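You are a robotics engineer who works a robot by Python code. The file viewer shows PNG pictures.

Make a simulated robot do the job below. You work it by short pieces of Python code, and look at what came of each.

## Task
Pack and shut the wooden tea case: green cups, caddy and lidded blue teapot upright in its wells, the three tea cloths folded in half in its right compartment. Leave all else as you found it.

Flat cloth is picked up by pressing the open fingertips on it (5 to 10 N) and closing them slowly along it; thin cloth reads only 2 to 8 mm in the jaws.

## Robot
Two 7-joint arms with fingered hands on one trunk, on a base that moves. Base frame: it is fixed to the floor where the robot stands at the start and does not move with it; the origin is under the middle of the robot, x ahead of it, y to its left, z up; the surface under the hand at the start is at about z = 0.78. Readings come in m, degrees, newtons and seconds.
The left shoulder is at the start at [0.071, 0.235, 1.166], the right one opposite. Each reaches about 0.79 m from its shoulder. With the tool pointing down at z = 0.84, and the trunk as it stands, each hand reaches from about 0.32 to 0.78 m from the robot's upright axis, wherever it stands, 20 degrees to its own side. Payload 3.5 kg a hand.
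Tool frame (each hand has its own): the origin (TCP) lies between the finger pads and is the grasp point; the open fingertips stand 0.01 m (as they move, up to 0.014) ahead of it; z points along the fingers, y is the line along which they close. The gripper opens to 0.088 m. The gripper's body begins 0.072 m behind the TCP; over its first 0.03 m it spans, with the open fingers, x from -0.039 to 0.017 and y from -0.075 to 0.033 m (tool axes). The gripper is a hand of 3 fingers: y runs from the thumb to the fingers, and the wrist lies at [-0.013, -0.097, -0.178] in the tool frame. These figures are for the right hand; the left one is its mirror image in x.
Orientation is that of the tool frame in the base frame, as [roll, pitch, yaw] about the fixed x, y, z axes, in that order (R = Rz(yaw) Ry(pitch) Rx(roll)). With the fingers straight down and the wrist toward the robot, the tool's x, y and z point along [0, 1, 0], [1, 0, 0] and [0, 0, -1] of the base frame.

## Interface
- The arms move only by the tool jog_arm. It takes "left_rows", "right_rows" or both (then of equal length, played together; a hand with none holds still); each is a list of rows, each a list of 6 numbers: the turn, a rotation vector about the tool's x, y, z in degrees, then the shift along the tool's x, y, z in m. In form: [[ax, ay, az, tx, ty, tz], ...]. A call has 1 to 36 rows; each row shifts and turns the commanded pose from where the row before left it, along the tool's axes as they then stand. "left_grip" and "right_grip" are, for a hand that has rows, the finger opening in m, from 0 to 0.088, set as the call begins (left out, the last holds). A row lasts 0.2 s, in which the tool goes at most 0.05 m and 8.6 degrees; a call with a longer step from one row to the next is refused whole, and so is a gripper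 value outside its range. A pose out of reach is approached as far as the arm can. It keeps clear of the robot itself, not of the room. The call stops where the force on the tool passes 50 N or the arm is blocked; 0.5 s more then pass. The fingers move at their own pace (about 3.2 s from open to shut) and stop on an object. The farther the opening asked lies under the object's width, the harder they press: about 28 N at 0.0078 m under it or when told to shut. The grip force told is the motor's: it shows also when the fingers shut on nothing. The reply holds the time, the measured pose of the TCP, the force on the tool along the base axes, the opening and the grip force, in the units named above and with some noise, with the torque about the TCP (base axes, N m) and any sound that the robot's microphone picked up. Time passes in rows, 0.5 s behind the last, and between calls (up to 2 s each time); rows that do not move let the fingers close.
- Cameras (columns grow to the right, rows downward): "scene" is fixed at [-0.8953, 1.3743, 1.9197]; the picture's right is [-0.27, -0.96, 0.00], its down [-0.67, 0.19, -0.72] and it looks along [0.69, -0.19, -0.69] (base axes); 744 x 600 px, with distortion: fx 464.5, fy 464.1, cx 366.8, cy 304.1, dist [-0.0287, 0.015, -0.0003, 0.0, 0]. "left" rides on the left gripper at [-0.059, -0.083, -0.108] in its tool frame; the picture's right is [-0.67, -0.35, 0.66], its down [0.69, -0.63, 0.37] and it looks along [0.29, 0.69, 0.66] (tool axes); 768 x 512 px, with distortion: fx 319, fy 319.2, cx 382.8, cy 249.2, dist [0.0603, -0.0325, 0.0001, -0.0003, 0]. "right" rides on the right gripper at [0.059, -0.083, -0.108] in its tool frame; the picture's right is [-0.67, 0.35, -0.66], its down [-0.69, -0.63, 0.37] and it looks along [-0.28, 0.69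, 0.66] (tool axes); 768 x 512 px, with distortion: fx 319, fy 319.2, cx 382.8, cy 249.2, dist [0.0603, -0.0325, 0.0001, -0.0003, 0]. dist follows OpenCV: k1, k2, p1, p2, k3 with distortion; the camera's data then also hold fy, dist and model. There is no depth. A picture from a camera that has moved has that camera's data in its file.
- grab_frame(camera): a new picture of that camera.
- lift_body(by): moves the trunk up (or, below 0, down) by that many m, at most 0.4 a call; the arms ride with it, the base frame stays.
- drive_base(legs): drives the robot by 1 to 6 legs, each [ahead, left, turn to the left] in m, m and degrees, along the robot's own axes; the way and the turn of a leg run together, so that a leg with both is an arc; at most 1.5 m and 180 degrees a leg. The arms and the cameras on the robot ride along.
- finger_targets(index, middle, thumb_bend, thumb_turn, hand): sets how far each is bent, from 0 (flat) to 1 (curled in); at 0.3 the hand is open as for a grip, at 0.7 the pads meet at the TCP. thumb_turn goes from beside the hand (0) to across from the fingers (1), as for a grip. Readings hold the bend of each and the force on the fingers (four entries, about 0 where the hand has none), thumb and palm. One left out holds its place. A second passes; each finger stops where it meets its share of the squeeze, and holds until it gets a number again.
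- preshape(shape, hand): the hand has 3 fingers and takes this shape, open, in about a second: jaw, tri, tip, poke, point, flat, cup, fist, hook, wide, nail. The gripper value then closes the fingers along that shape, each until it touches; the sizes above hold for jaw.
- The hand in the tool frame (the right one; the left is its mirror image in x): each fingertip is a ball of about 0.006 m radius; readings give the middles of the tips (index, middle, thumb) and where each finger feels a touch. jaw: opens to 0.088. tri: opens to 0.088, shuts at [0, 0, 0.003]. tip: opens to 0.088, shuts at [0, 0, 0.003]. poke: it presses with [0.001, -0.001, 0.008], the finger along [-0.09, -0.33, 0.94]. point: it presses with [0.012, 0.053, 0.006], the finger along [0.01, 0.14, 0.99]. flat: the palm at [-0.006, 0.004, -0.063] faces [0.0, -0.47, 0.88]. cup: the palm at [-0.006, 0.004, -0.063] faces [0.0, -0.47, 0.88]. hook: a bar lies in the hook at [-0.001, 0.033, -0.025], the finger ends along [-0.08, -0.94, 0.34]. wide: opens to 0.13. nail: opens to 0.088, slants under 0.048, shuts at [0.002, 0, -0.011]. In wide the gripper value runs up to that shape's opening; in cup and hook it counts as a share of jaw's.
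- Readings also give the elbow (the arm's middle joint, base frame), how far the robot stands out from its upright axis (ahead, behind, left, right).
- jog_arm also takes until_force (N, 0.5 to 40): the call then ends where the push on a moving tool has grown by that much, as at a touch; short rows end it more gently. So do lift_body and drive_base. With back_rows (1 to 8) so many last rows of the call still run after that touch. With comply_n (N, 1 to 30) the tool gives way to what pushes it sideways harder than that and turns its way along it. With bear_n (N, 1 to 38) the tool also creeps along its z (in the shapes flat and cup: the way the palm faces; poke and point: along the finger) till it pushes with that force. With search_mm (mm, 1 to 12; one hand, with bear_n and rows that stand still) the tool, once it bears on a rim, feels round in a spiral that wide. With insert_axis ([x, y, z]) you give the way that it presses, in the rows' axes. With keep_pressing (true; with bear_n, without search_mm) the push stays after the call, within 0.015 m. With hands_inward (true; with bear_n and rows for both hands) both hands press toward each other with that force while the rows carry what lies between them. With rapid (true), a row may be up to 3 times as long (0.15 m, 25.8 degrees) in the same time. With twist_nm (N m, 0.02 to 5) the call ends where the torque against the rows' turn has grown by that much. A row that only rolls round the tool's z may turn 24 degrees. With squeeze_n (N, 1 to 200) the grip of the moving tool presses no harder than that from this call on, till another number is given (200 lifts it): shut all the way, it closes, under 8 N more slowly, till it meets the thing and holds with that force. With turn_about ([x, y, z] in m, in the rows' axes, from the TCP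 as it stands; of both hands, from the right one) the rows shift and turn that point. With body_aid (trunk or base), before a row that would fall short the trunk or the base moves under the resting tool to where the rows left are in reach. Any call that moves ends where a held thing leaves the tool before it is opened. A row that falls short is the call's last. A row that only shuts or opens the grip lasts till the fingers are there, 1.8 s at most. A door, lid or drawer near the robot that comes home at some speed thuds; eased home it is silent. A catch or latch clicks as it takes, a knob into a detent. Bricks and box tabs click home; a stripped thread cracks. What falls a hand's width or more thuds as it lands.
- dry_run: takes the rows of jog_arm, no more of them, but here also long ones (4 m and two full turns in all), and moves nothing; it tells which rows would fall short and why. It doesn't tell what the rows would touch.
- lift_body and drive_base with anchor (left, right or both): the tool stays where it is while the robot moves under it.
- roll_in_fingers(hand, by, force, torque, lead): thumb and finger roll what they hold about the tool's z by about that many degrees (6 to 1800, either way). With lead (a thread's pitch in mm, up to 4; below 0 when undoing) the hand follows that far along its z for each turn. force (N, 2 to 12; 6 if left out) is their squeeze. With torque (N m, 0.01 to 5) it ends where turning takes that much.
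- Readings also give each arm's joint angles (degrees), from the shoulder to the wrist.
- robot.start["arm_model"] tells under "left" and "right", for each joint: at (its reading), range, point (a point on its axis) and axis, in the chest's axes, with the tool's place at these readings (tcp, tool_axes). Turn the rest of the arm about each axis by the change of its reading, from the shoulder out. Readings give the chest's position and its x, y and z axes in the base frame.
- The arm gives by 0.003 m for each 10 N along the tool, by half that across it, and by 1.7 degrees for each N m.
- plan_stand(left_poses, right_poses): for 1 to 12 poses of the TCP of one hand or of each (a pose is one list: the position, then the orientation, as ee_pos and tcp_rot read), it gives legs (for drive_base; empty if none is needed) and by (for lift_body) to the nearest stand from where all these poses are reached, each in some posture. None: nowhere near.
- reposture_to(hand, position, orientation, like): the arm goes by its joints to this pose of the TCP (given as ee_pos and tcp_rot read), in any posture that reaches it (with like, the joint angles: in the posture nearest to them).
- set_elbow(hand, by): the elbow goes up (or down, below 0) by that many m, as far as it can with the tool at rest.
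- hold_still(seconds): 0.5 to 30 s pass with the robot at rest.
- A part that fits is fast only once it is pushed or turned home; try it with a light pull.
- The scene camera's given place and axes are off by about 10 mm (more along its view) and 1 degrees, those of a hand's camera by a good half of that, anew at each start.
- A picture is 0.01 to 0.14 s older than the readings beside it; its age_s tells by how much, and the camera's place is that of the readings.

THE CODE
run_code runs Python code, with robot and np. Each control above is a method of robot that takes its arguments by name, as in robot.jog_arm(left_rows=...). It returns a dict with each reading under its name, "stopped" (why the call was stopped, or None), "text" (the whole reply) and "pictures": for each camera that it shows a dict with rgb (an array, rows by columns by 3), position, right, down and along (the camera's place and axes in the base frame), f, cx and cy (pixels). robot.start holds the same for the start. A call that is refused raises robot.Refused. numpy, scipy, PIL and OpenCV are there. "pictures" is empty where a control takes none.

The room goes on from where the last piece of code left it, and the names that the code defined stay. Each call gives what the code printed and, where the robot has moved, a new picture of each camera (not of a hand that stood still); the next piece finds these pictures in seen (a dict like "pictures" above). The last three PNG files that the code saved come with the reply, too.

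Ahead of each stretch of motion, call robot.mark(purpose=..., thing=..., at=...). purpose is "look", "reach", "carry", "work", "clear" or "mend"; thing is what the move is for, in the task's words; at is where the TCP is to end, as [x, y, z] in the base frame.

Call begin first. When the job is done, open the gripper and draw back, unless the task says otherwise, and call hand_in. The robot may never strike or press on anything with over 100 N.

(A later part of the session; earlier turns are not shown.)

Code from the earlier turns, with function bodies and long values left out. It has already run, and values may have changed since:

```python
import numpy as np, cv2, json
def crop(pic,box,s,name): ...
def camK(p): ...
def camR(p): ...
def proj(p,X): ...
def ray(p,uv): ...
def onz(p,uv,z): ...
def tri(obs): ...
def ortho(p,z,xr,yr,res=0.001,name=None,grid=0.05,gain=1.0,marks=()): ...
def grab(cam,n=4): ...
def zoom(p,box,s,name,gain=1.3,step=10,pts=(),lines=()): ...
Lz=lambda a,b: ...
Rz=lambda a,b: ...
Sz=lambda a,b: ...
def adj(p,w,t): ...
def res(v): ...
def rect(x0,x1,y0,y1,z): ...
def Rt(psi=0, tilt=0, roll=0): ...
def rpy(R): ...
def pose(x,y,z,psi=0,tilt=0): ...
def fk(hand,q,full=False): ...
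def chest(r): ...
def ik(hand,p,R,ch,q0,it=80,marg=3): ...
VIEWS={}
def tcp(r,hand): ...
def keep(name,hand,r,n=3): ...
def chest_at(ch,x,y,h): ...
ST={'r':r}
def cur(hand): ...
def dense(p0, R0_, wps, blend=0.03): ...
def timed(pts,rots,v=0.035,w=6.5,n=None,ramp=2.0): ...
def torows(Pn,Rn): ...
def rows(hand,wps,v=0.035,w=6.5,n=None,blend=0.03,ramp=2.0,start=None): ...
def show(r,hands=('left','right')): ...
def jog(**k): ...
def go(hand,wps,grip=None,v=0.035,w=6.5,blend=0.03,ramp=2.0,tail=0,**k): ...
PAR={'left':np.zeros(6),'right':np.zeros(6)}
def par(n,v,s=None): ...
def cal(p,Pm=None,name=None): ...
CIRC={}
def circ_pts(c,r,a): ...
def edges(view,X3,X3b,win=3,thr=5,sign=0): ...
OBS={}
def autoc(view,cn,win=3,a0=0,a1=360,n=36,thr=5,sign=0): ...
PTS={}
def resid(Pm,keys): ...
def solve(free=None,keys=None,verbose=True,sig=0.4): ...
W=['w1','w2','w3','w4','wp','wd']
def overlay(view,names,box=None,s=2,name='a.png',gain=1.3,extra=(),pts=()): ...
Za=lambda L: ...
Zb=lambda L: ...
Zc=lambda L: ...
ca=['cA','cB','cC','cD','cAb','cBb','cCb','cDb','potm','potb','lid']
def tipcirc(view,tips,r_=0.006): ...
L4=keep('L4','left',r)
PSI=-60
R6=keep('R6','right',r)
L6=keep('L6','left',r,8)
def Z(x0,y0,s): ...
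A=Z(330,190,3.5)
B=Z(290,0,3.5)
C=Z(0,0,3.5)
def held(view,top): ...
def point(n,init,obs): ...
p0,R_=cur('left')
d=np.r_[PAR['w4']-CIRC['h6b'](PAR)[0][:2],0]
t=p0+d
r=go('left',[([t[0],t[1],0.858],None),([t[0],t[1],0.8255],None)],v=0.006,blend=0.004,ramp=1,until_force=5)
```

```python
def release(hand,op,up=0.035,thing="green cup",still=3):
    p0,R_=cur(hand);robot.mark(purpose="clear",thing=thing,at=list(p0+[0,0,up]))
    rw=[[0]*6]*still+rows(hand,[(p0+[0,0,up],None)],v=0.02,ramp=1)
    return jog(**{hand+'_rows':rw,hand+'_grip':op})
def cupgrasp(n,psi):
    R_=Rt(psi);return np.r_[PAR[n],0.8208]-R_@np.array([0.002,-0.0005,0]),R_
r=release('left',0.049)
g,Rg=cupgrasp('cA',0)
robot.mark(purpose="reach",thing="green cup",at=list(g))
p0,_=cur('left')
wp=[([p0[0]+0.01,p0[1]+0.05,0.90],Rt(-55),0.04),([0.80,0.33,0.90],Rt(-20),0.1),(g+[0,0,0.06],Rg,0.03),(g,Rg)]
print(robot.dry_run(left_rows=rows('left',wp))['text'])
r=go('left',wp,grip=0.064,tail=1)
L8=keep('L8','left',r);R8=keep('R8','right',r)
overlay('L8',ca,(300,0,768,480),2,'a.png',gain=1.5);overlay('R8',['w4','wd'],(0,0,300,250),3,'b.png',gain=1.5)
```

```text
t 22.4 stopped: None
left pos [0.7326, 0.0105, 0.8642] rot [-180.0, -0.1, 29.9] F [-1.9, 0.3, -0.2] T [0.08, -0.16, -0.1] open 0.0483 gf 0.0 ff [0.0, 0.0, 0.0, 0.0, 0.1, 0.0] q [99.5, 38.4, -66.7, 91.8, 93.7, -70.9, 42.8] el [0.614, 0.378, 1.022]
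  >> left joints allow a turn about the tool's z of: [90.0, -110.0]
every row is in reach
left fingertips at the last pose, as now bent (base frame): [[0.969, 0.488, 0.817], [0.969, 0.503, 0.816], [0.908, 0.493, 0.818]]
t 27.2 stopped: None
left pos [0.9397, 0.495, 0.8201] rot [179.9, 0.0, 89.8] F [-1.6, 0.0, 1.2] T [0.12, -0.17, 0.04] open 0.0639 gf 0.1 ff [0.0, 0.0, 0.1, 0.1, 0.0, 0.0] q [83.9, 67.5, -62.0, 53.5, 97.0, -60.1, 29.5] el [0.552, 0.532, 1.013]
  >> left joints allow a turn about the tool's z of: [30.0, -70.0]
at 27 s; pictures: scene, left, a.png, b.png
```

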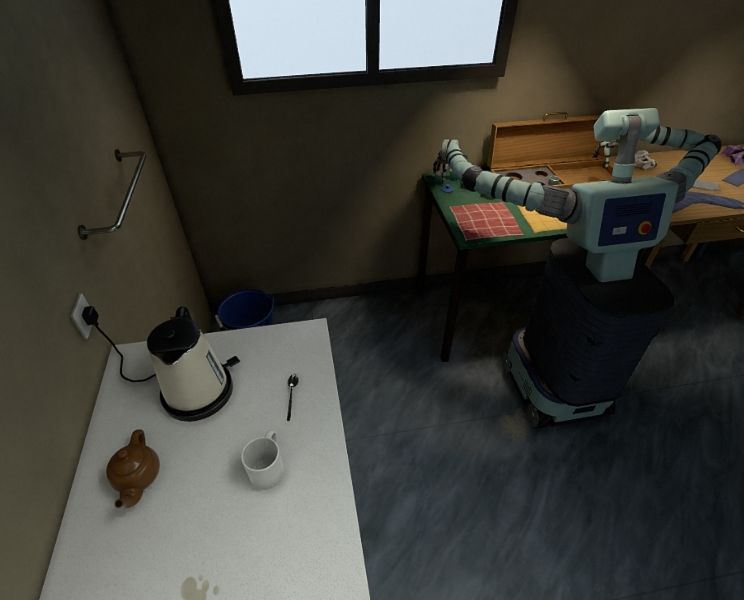

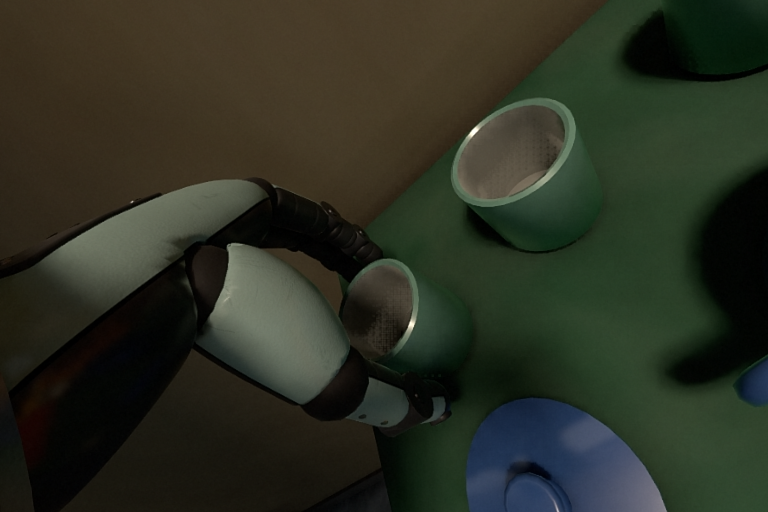

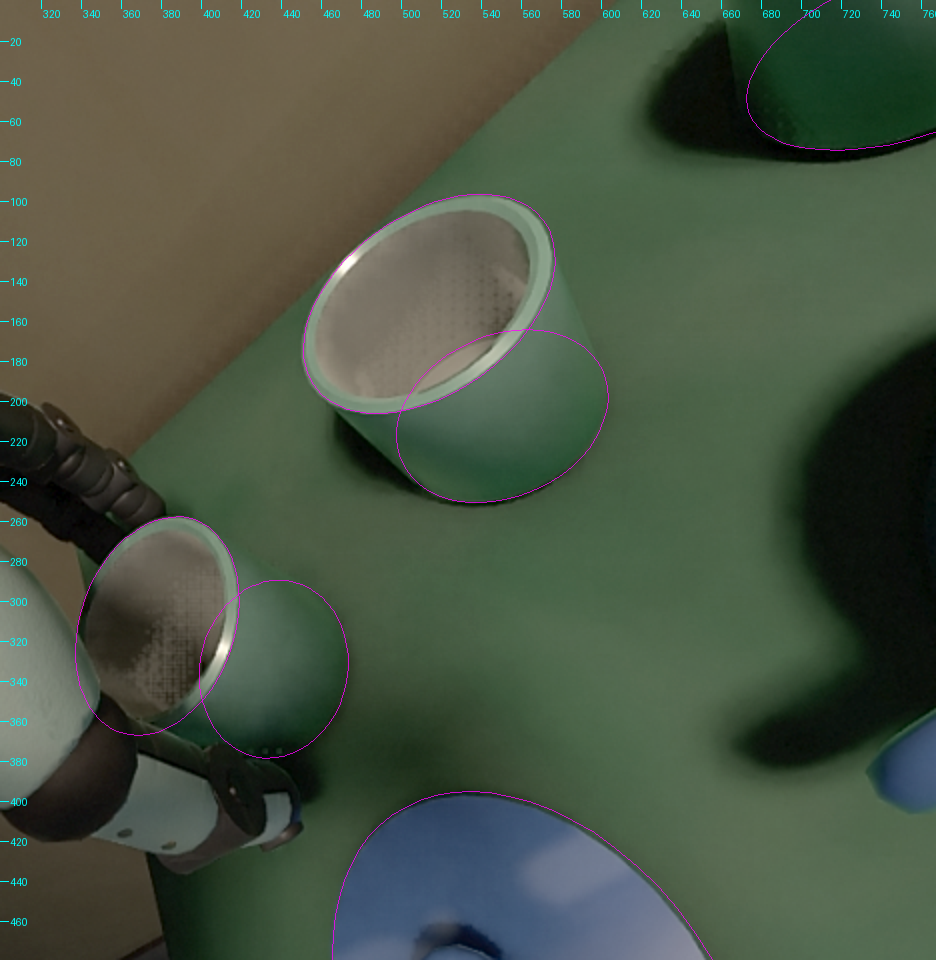

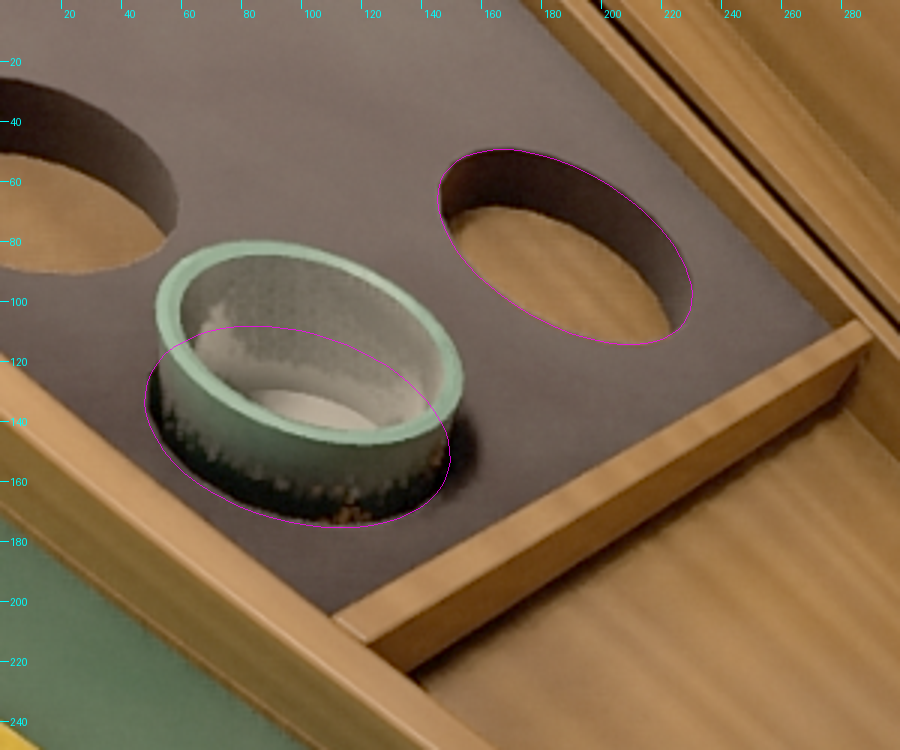

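```python
def cup_to(wn,via,hover=0.862):
    r=jog(left_rows=[[0]*6]*3,left_grip=0.0,squeeze_n=10)
    assert 0.034<r['left_opening']<0.046 and r['left_grasp_force']>3
    p0,R0_=cur('left');Rw=Rt(PSI);t=np.r_[PAR[wn],hover]-Rw@np.array([0.002,0.0003,0])
    ST['zpick']=p0[2]
    robot.mark(purpose="carry",thing="green cup",at=[t[0],t[1],0.83])
    wp=[(p0+[0,0,0.09],R0_,0.045)]+via+[(np.r_[t[:2],0.91],Rw,0.03),(t,Rw)]
    d=robot.dry_run(left_rows=rows('left',wp))['text'];assert d.startswith('every'),d
    return go('left',wp,tail=1)
def heldfit(view,rview=None):
    P_,R_=VIEWS[view]['tcp'];zp=ST['zpick']
    par('ht'+view,(0.002,-0.0007,zp-PAR['zc'][0]),(0.002,0.002,0.001));par('hb'+view,(0.002,0.0003,zp-PAR['zt'][0]),(0.002,0.002,0.001))
    CIRC['ht'+view]=lambda Pm:(P_+R_@Pm['ht'+view],PAR['rcup'][0]);CIRC['hb'+view]=lambda Pm:(P_+R_@Pm['hb'+view],PAR['rcupb'][0])
r=cup_to('w3',[([0.82,0.34,0.912],Rt(-25),0.1)])
L9=keep('L9','left',r,6);R9=keep('R9','right',r)
heldfit('L9')
overlay('L9',['w3','w2','htL9','hbL9'],(330,190,630,512),3.5,'a.png',gain=2.4);overlay('R9',['w3','w4','htL9','hbL9'],(0,0,200,200),4,'b.png',gain=1.8)
```

```text
t 29.8 stopped: None
left pos [0.9388, 0.4929, 0.8203] rot [179.9, 0.0, 89.8] F [-1.8, -1.1, 0.5] T [0.18, -0.23, 0.05] open 0.037 gf 9.2 ff [6.1, 3.2, 0.0, 0.0, 9.6, 0.0] q [83.9, 67.7, -62.1, 54.2, 96.7, -60.1, 30.2] el [0.551, 0.533, 1.013]
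  >> left_mean force: [-1.82, 0.09, 1.25]
  >> left_touch: [[-0.0053, 0.0205, 0.0038], [0.0083, 0.0194, 0.0045], [0.0001, -0.0229, 0.003]]
  >> right_mean force: [-1.36, 0.94, -0.28]
  >> left joints allow a turn about the tool's z of: [30.0, -70.0]
t 34.7 stopped: None
left pos [0.7415, 0.077, 0.8631] rot [-179.9, 0.1, 30.1] F [0.4, -1.4, -0.1] T [0.42, 0.15, 0.01] open 0.037 gf 9.9 ff [6.2, 3.0, 0.0, 0.0, 9.6, 0.0] q [94.8, 48.9, -64.0, 98.6, 96.7, -70.3, 37.7] el [0.601, 0.437, 1.019]
  >> left_touch: [[-0.0057, 0.0211, 0.0044], [0.0079, 0.0199, 0.0036], [0.0001, -0.0227, 0.0032]]
  >> left joints allow a turn about the tool's z of: [100.0, -130.0]
at 35 s; pictures: scene, left, a.png, b.png
```

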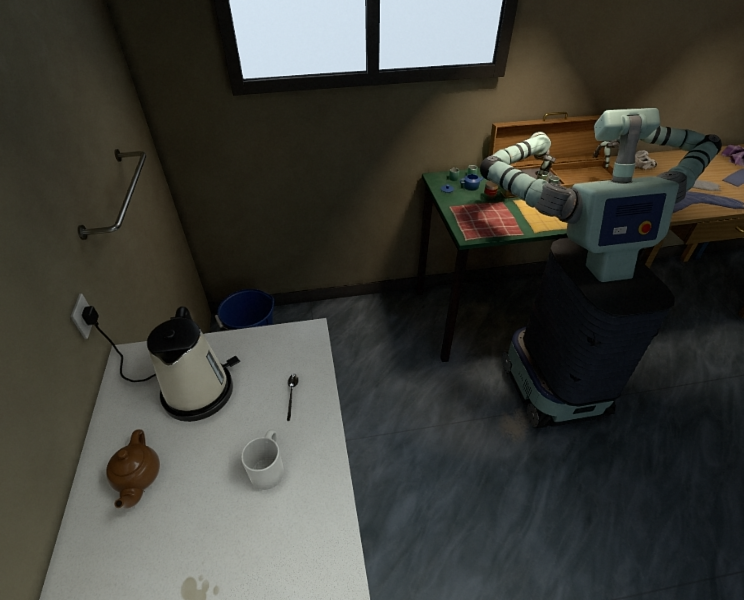

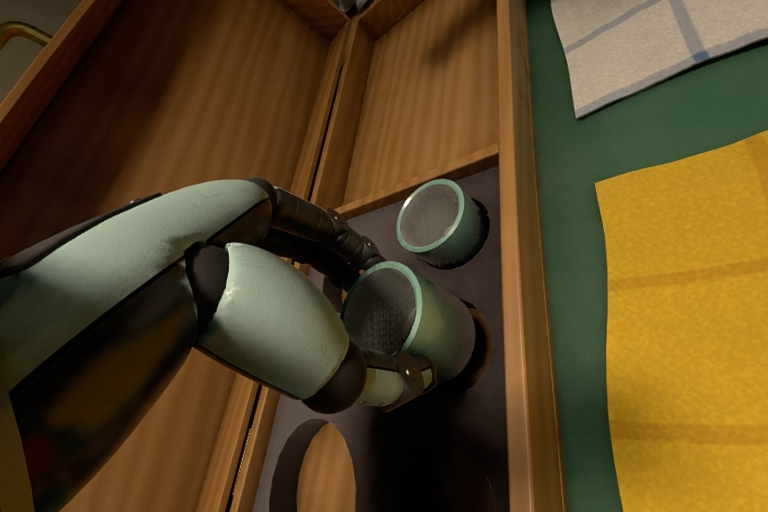

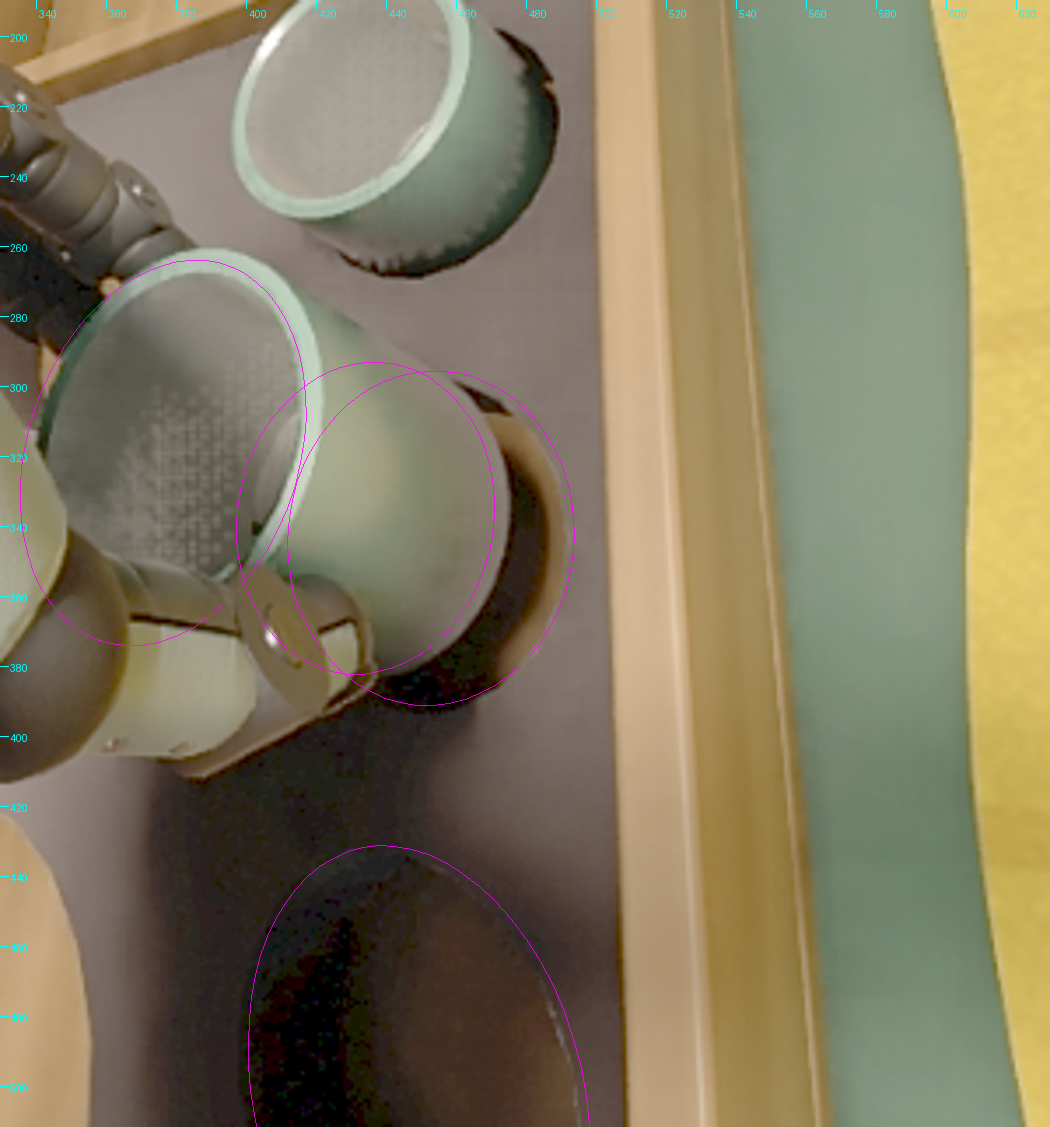

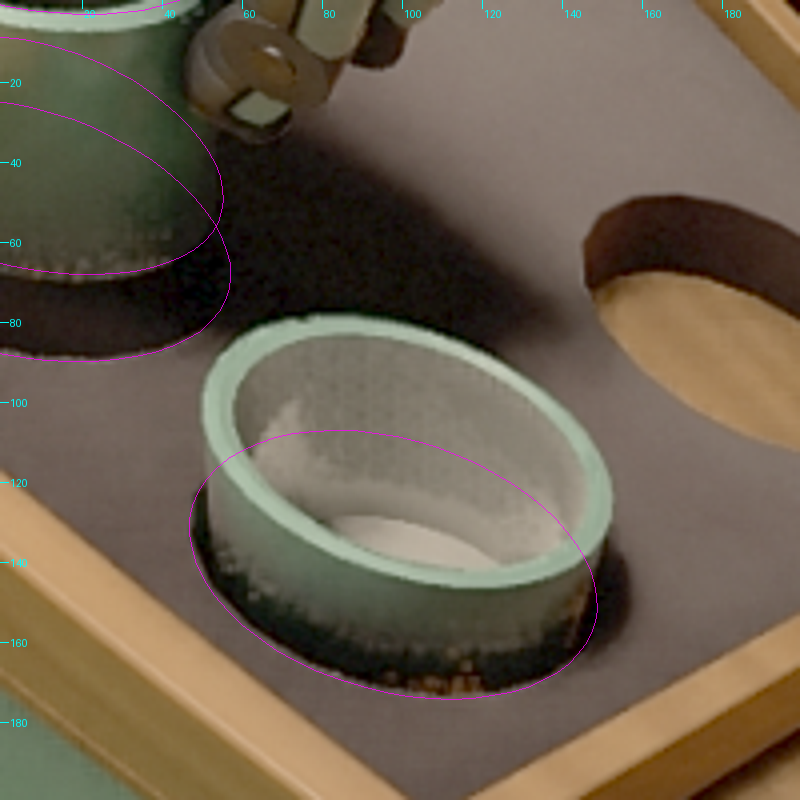

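```python
OBS[('L9','htL9')]=A([(208,247),(120,280),(60,365),(280,272),(318,350),(324,420),(310,490),(270,555)])
OBS[('L9','hbL9')]=A([(480,412),(505,470),(509,540),(485,610),(430,665)])
OBS[('L9','w3')]=A([(465,383),(512,410),(550,455),(570,540),(555,615),(505,682),(440,710)])
def offs(view,wn,others=()):
    keys=[k for k in OBS if k[0]==view]
    solve(free=['v_'+view,'ht'+view,'hb'+view] if 'v_'+view in PAR or par('v_'+view,np.zeros(6),[.0015]*3+[.0007]*3) is None else None,keys=keys)
    P_,R_=VIEWS[view]['tcp'];foot=CIRC['hb'+view](PAR)[0];top=CIRC['ht'+view](PAR)[0]
    print('view err',PAR['v_'+view],'foot',foot,'top',top,'well',PAR[wn])
    return PAR[wn]-foot[:2]
autoc('L9','wp',win=3,a0=150,a1=330,n=16);autoc('L9','w4',win=3,a0=120,a1=250,n=10)
d=offs('L9','w3');print(d)
overlay('L9',['w3','w2','w4','wp','htL9','hbL9'],(260,170,560,512),3,'a.png',gain=2.2)
```

```text
htL9 [-0.0019 -0.0004 -0.0077] +- [0.3 0.5 0.5]
hbL9 [-0.0007 -0.0013  0.0373] +- [0.3 0.4 0.9]
{'L9:htL9': 0.56, 'L9:hbL9': 0.22, 'L9:w3': 0.34, 'L9:wp': 0.36, 'L9:w4': 0.41}
view err [ 0.     -0.0011  0.0011 -0.0009 -0.0006  0.0004] foot [0.7402 0.0778 0.8258] top [0.7397 0.0764 0.8708] well [0.7411 0.078 ]
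[0.0009 0.0001]
at 35 s; pictures: a.png
```

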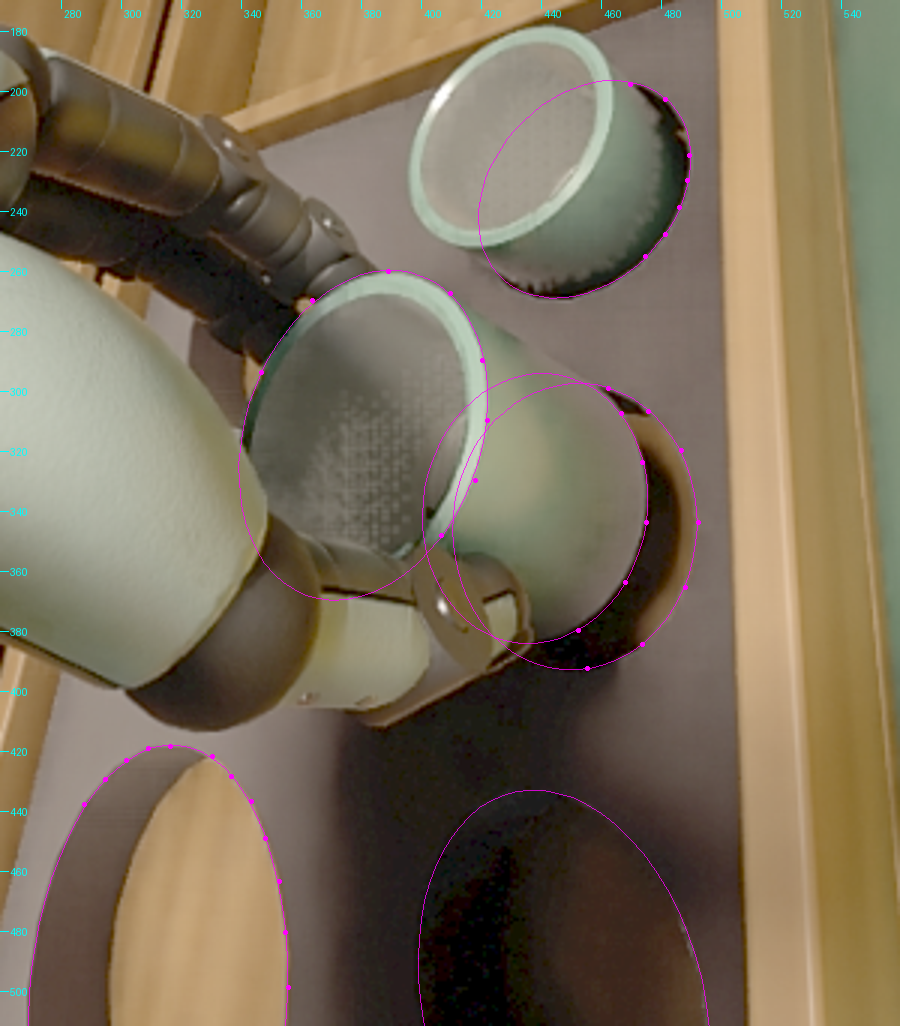

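```python
P_,R_=VIEWS['L9']['tcp'];print('cam in tool',R_.T@(VIEWS['L9']['position']-P_))
def lower(d,zend,thing="green cup",zmid=None,f=5):
    p0,R_=cur('left');t=p0+np.r_[d,0];robot.mark(purpose="carry",thing=thing,at=[t[0],t[1],zend])
    return go('left',[([t[0],t[1],zmid or p0[2]-0.008],None),([t[0],t[1],zend-0.0025],None)],v=0.006,blend=0.003,ramp=1,until_force=f)
r=lower(d+[0.0003,0.0003],ST['zpick']+0.009)
assert r['left_ee_pos'][2]<ST['zpick']+0.012
r=release('left',0.049)
g,Rg=cupgrasp('cB',0)
robot.mark(purpose="reach",thing="green cup",at=list(g))
p0,_=cur('left')
wp=[([p0[0]+0.01,p0[1]+0.05,0.90],Rt(-55),0.04),([0.81,0.31,0.90],Rt(-20),0.1),(g+[0,0,0.065],Rg,0.03),(g,Rg)]
print(robot.dry_run(left_rows=rows('left',wp))['text'])
r=go('left',wp,grip=0.064,tail=1)
L10=keep('L10','left',r);R10=keep('R10','right',r)
overlay('L10',ca,(300,0,768,512),2,'a.png',gain=1.5);overlay('R10',['w4','wd'],(0,0,300,250),3,'b.png',gain=1.5)
```

```text
cam in tool [-0.0596 -0.0828 -0.1075]
t 37.0 stopped: stopped in row 8 (left hand): the force on the tool changed by as much as was asked; the commanded pose now lies on the row's line, as far along as the tool got
left pos [0.7427, 0.0777, 0.8301] rot [-179.9, 0.1, 30.2] F [-1.9, 1.7, 3.2] T [0.0, -0.18, -0.07] open 0.037 gf 10.4 ff [6.7, 3.4, 0.1, 0.0, 10.0, 0.0] q [91.2, 47.8, -64.9, 98.2, 92.2, -67.5, 36.6] el [0.6, 0.438, 0.999]
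  >> left_touch: [[-0.0049, 0.0205, 0.0033], [0.007, 0.02, 0.0041], [-0.0008, -0.024, 0.0028]]
  >> left joints allow a turn about the tool's z of: [110.0, -120.0]
  >> stopped in row 8 (left hand): the force on the tool changed by as much as was asked; the commanded pose now lies on the row's line, as far along as the tool got
t 39.5 stopped: None
left pos [0.7426, 0.0776, 0.8648] rot [-179.9, 0.1, 30.2] F [-1.3, 1.3, 1.0] T [0.13, 0.02, -0.17] open 0.0495 gf 0.1 ff [0.0, 0.0, 0.1, 0.1, 0.1, 0.0] q [94.9, 49.0, -63.8, 98.4, 97.0, -70.6, 37.6] el [0.601, 0.437, 1.019]
  >> left joints allow a turn about the tool's z of: [100.0, -130.0]
every row is in reach
left fingertips at the last pose, as now bent (base frame): [[0.981, 0.408, 0.818], [0.982, 0.422, 0.817], [0.919, 0.412, 0.818]]
t 43.8 stopped: None
left pos [0.9509, 0.4126, 0.8211] rot [-180.0, 0.1, 90.2] F [-1.1, 0.5, 0.1] T [0.0, 0.01, -0.13] open 0.0653 gf 0.1 ff [0.1, 0.0, 0.0, 0.0, 0.1, 0.1] q [88.0, 61.1, -64.9, 57.0, 89.7, -63.0, 43.8] el [0.572, 0.502, 1.013]
  >> left joints allow a turn about the tool's z of: [40.0, -60.0]
at 44 s; pictures: scene, left, a.png, b.png
```

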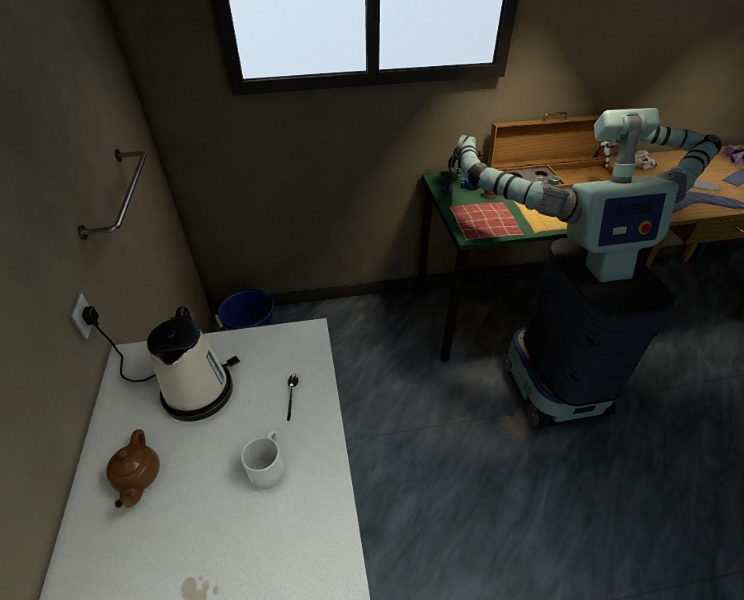

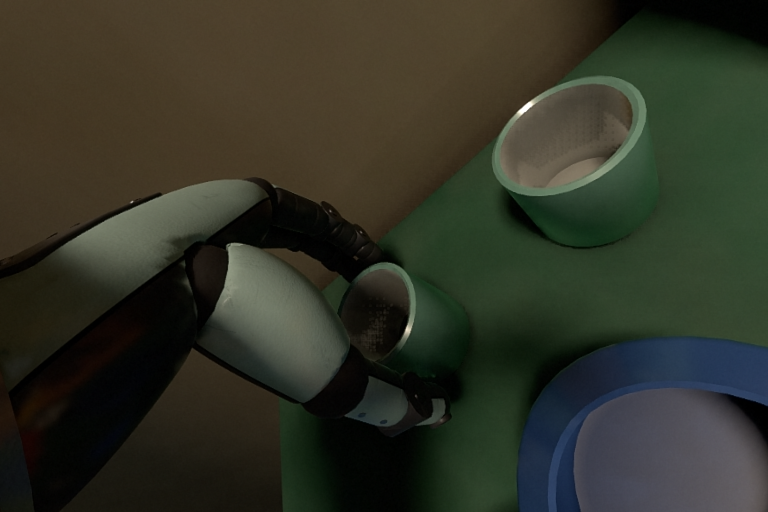

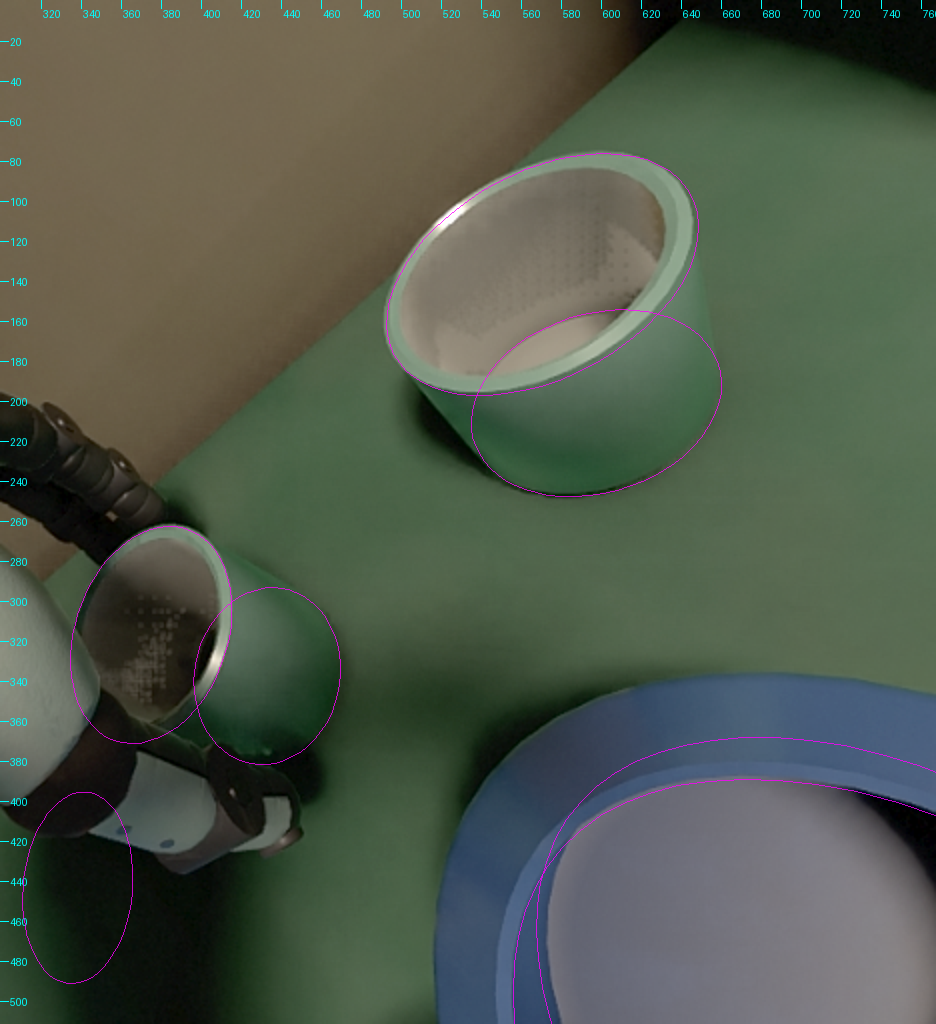

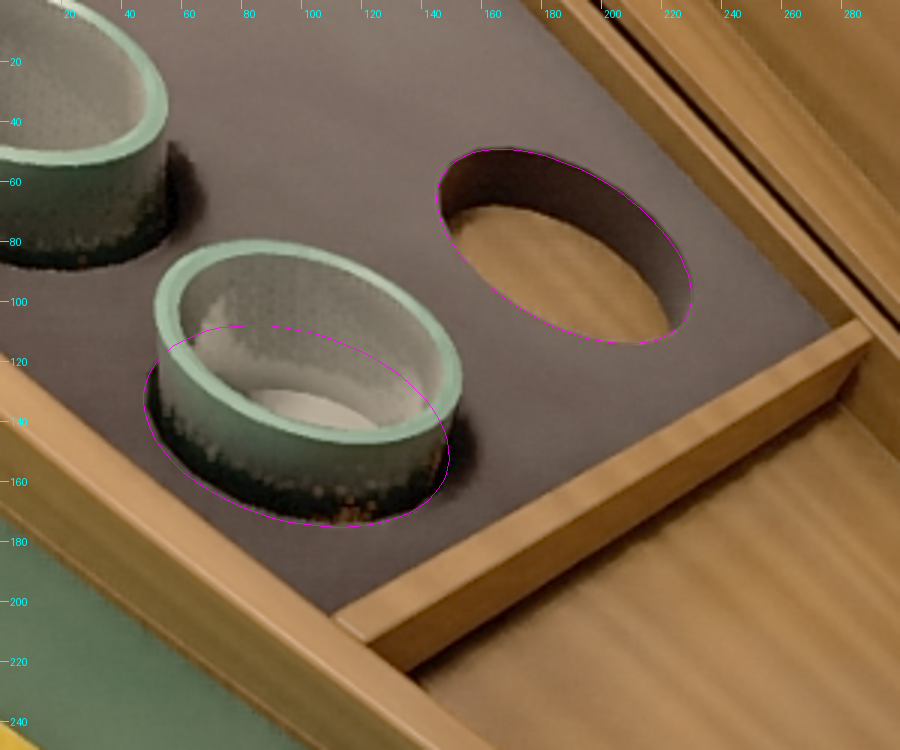

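```python
r=cup_to('w2',[([0.82,0.32,0.912],Rt(-25),0.1)])
def heldauto(view,wn,nb):
    heldfit(view)
    for win in(6,2.5):
        autoc(view,'ht'+view,win=win,a0=-135,a1=-30,n=10,sign=0) 
        autoc(view,'hb'+view,win=win,a0=150,a1=235,n=10)
        autoc(view,wn,win=min(win,3),a0=140,a1=230,n=10)
        for n,a0,a1 in nb:autoc(view,n,win=3,a0=a0,a1=a1,n=12)
        d=offs(view,wn)
    return d
L11=keep('L11','left',r,6)
d=heldauto('L11','w2',[('w3',120,230),('w4',120,230)]);print(d)
overlay('L11',W+['htL11','hbL11'],(260,110,560,512),3,'a.png',gain=2.2)
```

```text
t 45.7 stopped: None
left pos [0.9509, 0.4126, 0.821] rot [-180.0, 0.1, 90.2] F [-1.0, 0.4, 0.1] T [0.02, 0.01, -0.13] open 0.0375 gf 10.4 ff [5.7, 4.1, 0.1, 0.0, 10.0, 0.0] q [88.0, 61.1, -64.9, 57.0, 89.7, -63.0, 43.7] el [0.572, 0.502, 1.013]
  >> left_mean force: [-0.94, 0.45, 0.13]
  >> left_touch: [[-0.0052, 0.0191, 0.0032], [0.0091, 0.0194, 0.0033], [0.0013, -0.0234, 0.0028]]
  >> right_mean force: [-0.02, 0.73, 0.13]
  >> left joints allow a turn about the tool's z of: [40.0, -60.0]
t 49.9 stopped: None
left pos [0.7455, 0.1455, 0.8613] rot [179.9, 0.0, 30.0] F [-1.4, 1.2, 0.0] T [0.0, -0.2, -0.06] open 0.0361 gf 9.6 ff [5.9, 4.2, 0.0, 0.0, 9.6, 0.0] q [88.4, 59.2, -59.5, 103.9, 100.5, -69.4, 30.1] el [0.577, 0.493, 1.015]
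  >> left_touch: [[-0.0036, 0.019, 0.0035], [0.0081, 0.0183, 0.0038], [-0.0002, -0.0247, 0.003]]
  >> left joints allow a turn about the tool's z of: [90.0, -140.0]
htL11 [ 0.0013 -0.0013 -0.0064] +- [0.4 0.9 0.8]
hbL11 [ 0.0005 -0.0014  0.0381] +- [0.3 0.5 0.9]
{'L11:htL11': 0.25, 'L11:hbL11': 1.3, 'L11:w2': 0.33, 'L11:w3': 0.18, 'L11:w4': 0.3}
view err [ 0.0008 -0.0004 -0.0001 -0.0009 -0.0008  0.0004] foot [0.7453 0.1469 0.8232] top [0.746  0.1473 0.8676] well [0.7484 0.1447]
htL11 [ 0.0013 -0.0011 -0.0063] +- [0.4 0.9 0.8]
hbL11 [ 0.0005 -0.0013  0.038 ] +- [0.3 0.5 0.9]
{'L11:htL11': 0.36, 'L11:hbL11': 0.63, 'L11:w2': 0.68, 'L11:w3': 0.21, 'L11:w4': 0.73}
view err [ 0.0008 -0.0004  0.0002 -0.0008 -0.0011  0.0002] foot [0.7453 0.1468 0.8233] top [0.7461 0.1471 0.8676] well [0.7484 0.1447]
[ 0.0032 -0.0021]
at 50 s; pictures: scene, left, a.png
```

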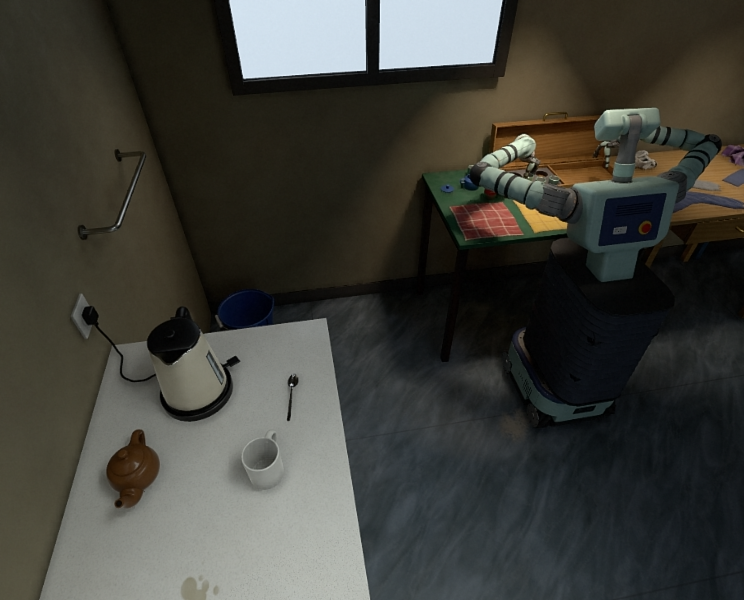

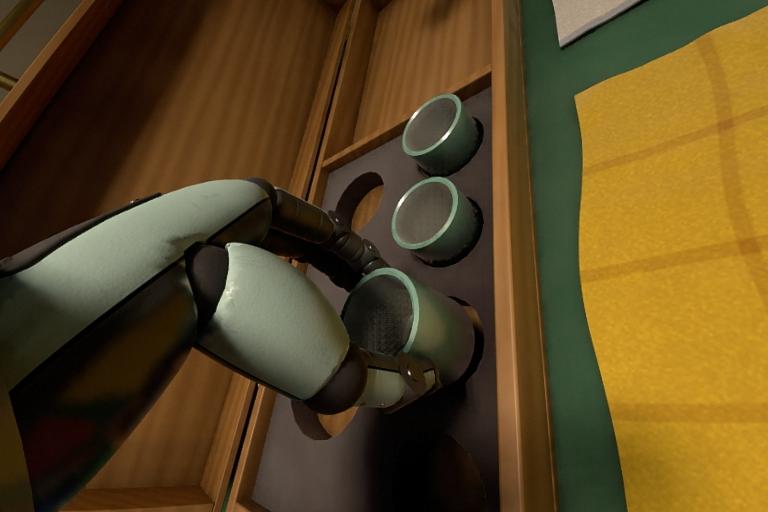

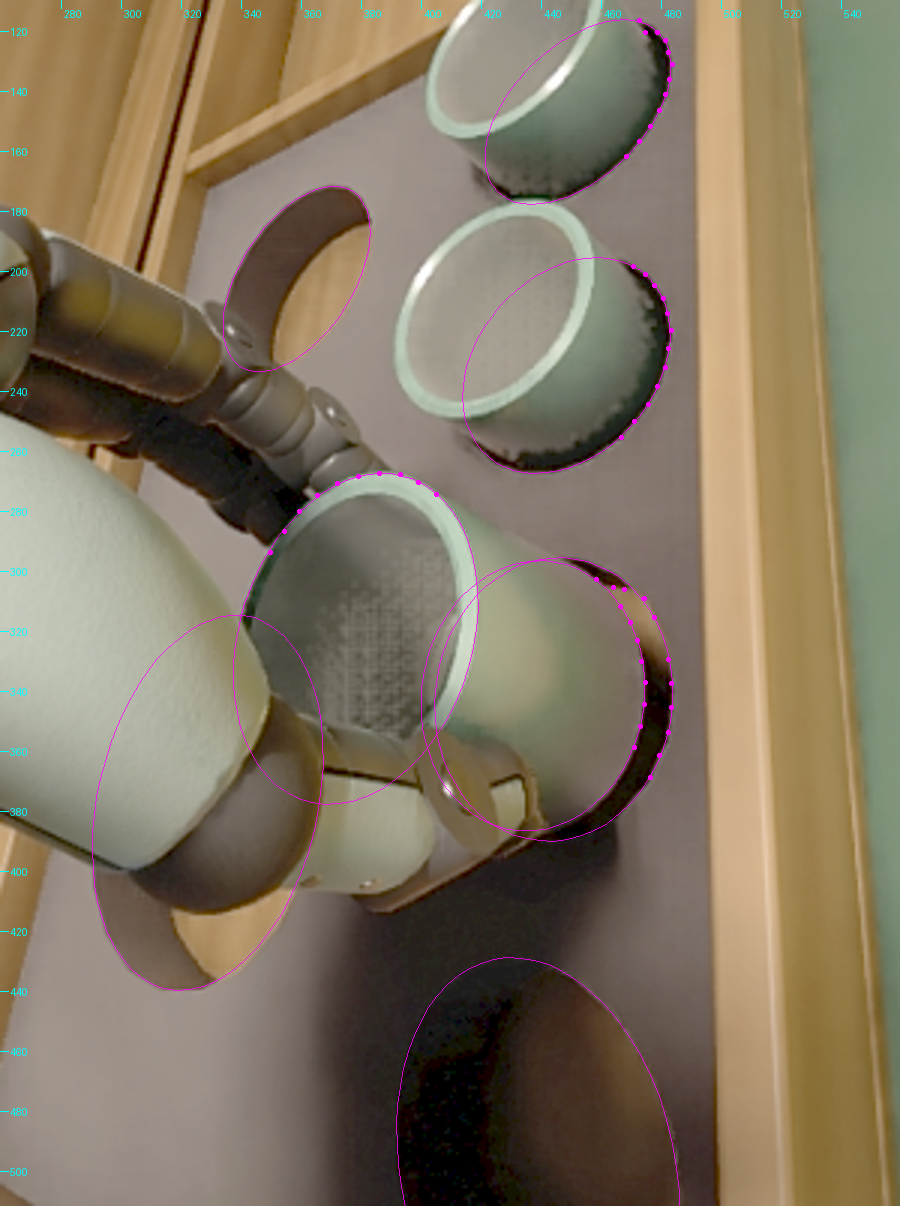

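```python
r=lower(d*0.9,ST['zpick']+0.009,zmid=0.856)
assert r['left_ee_pos'][2]<ST['zpick']+0.012
r=release('left',0.049)
g,Rg=cupgrasp('cC',0)
robot.mark(purpose="reach",thing="green cup",at=list(g))
p0,_=cur('left')
wp=[([p0[0]+0.01,p0[1]+0.04,0.90],Rt(-52),0.04),([0.84,0.31,0.90],Rt(-10),0.08),(g+[0,0,0.07],Rg,0.03),(g,Rg)]
print(robot.dry_run(left_rows=rows('left',wp))['text'])
r=go('left',wp,grip=0.064,tail=1)
L12=keep('L12','left',r)
overlay('L12',ca,(300,0,768,512),2,'a.png',gain=1.5)
```

```text
t 51.8 stopped: None
left pos [0.7481, 0.1433, 0.8301] rot [179.8, -0.1, 29.9] F [-0.5, 0.4, 4.2] T [0.05, -0.09, 0.12] open 0.0361 gf 9.9 ff [5.7, 4.6, 0.0, 0.1, 10.6, 0.0] q [85.0, 57.4, -60.3, 102.7, 96.1, -66.5, 28.6] el [0.576, 0.491, 0.996]
  >> left_touch: [[-0.004, 0.0186, 0.004], [0.0089, 0.0192, 0.0034], [-0.0006, -0.0248, 0.0031]]
  >> left joints allow a turn about the tool's z of: [100.0, -140.0]
t 55.1 stopped: None
left pos [0.7485, 0.1432, 0.8627] rot [179.8, -0.1, 30.0] F [0.3, 0.7, 1.1] T [0.24, 0.05, -0.18] open 0.0506 gf 0.1 ff [0.1, 0.0, 0.0, 0.0, 0.1, 0.1] q [88.6, 58.6, -59.4, 103.0, 100.7, -69.7, 29.8] el [0.578, 0.49, 1.014]
  >> left joints allow a turn about the tool's z of: [90.0, -140.0]
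every row is in reach
left fingertips at the last pose, as now bent (base frame): [[0.983, 0.311, 0.817], [0.982, 0.326, 0.817], [0.92, 0.317, 0.818]]
t 59.5 stopped: None
left pos [0.9519, 0.3162, 0.8209] rot [180.0, -0.1, 89.7] F [-1.4, 0.4, 1.9] T [0.21, 0.04, -0.03] open 0.0658 gf 0.1 ff [0.0, 0.1, 0.0, 0.1, 0.0, 0.1] q [91.7, 52.4, -66.6, 59.1, 83.2, -68.0, 57.2] el [0.593, 0.458, 1.011]
  >> left joints allow a turn about the tool's z of: [50.0, -60.0]
at 59 s; pictures: scene, left, a.png
```

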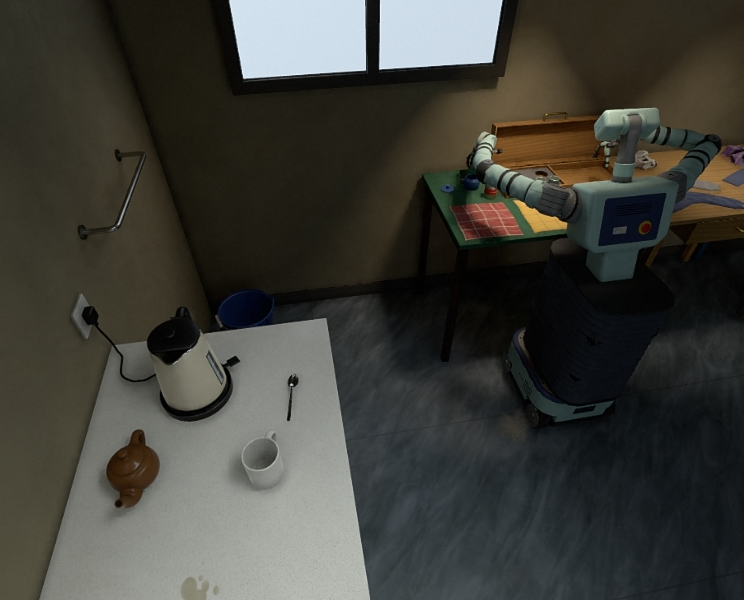

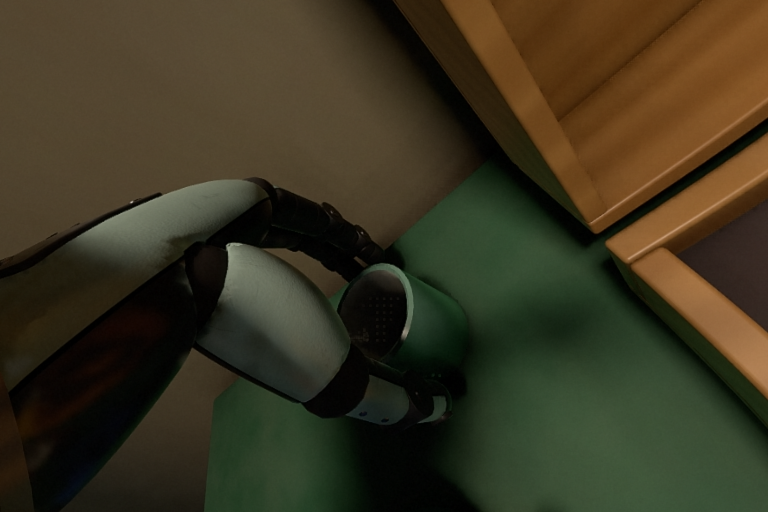

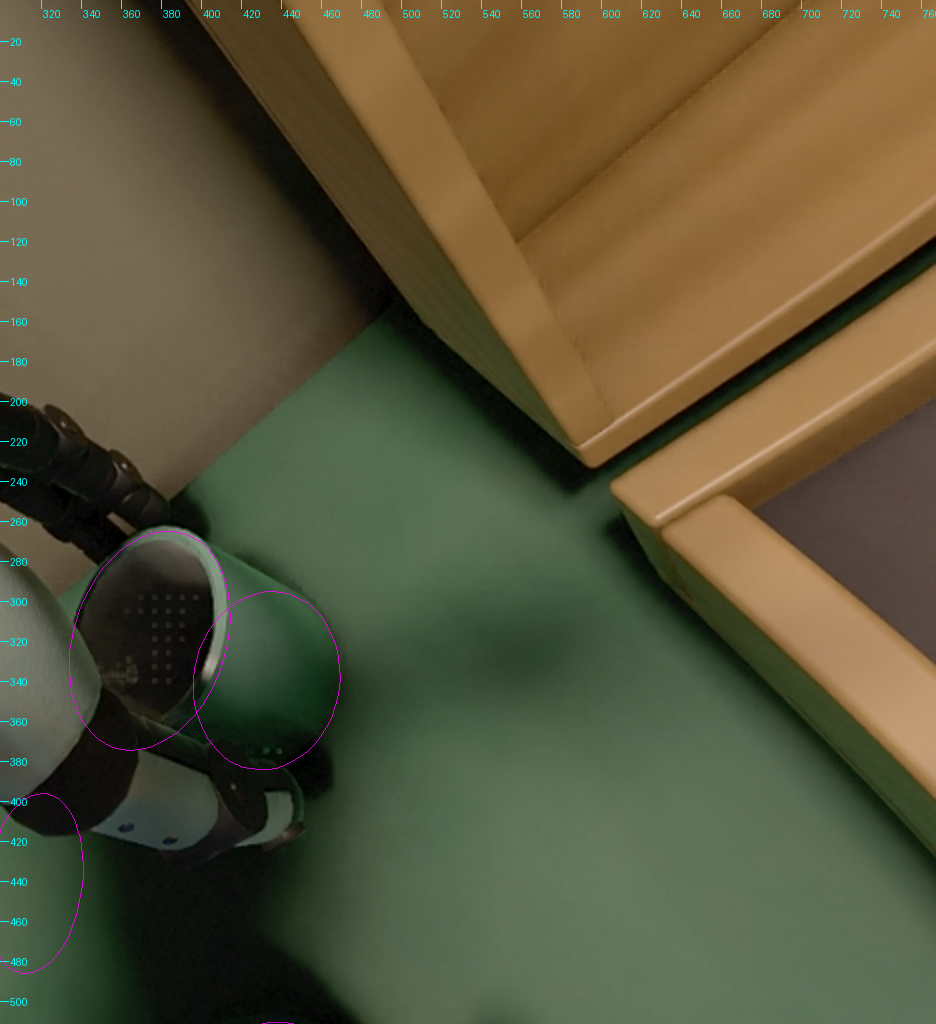

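```python
r=cup_to('w1',[([0.83,0.30,0.912],Rt(-20),0.06)])
L13=keep('L13','left',r,6)
d=heldauto('L13','w1',[('w3',120,230),('w2',120,230),('wp',120,330)]);print(d)
overlay('L13',W+['htL13','hbL13'],(260,110,560,512),3,'a.png',gain=2.2)
```

```text
t 61.8 stopped: None
left pos [0.952, 0.3161, 0.8207] rot [180.0, 0.0, 89.7] F [-1.4, 0.4, 1.7] T [0.2, 0.03, -0.03] open 0.0377 gf 9.9 ff [6.1, 3.7, 0.0, 0.1, 9.6, 0.0] q [91.7, 52.4, -66.6, 59.0, 83.2, -68.0, 57.2] el [0.593, 0.458, 1.011]
  >> left_mean force: [-1.41, 0.43, 1.8]
  >> left_touch: [[-0.0043, 0.0204, 0.0032], [0.009, 0.0207, 0.003], [0.0012, -0.0229, 0.0027]]
  >> right_mean force: [1.34, 0.2, -0.56]
  >> left joints allow a turn about the tool's z of: [50.0, -60.0]
t 65.4 stopped: None
left pos [0.7535, 0.2101, 0.8624] rot [180.0, 0.1, 30.2] F [-1.3, 0.5, -0.2] T [0.07, -0.24, -0.03] open 0.0377 gf 9.9 ff [6.3, 3.6, 0.0, 0.0, 9.6, 0.1] q [82.7, 67.9, -54.9, 104.9, 106.9, -68.8, 20.4] el [0.548, 0.536, 1.016]
  >> left_touch: [[-0.0046, 0.0196, 0.0028], [0.0091, 0.0212, 0.003], [0.0011, -0.0221, 0.0023]]
  >> left joints allow a turn about the tool's z of: [80.0, -150.0]
htL13 [ 0.0041  0.0001 -0.0072] +- [0.4 0.9 0.8]
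hbL13 [0.0026 0.     0.0374] +- [0.3 0.5 1. ]
{'L13:htL13': 0.37, 'L13:hbL13': 2.16, 'L13:w1': 0.57, 'L13:w3': 0.56, 'L13:w2': 0.26, 'L13:wp': 1.5}
view err [ 0.0001 -0.0001  0.0008 -0.0006  0.0001  0.0001] foot [0.7557 0.2114 0.825 ] top [0.7571 0.2121 0.8696] well [0.7558 0.2111]
htL13 [ 0.004   0.0001 -0.0071] +- [0.5 0.9 0.8]
hbL13 [ 0.0026 -0.0002  0.0373] +- [0.3 0.5 1. ]
{'L13:htL13': 0.27, 'L13:hbL13': 0.37, 'L13:w1': 0.69, 'L13:w3': 0.79, 'L13:w2': 0.24, 'L13:wp': 1.56}
view err [ 0.0002 -0.0001  0.0005 -0.0006 -0.0001  0.    ] foot [0.7556 0.2116 0.8251] top [0.757  0.212  0.8695] well [0.7558 0.2111]
[ 0.0002 -0.0005]
at 65 s; pictures: scene, left, a.png
```

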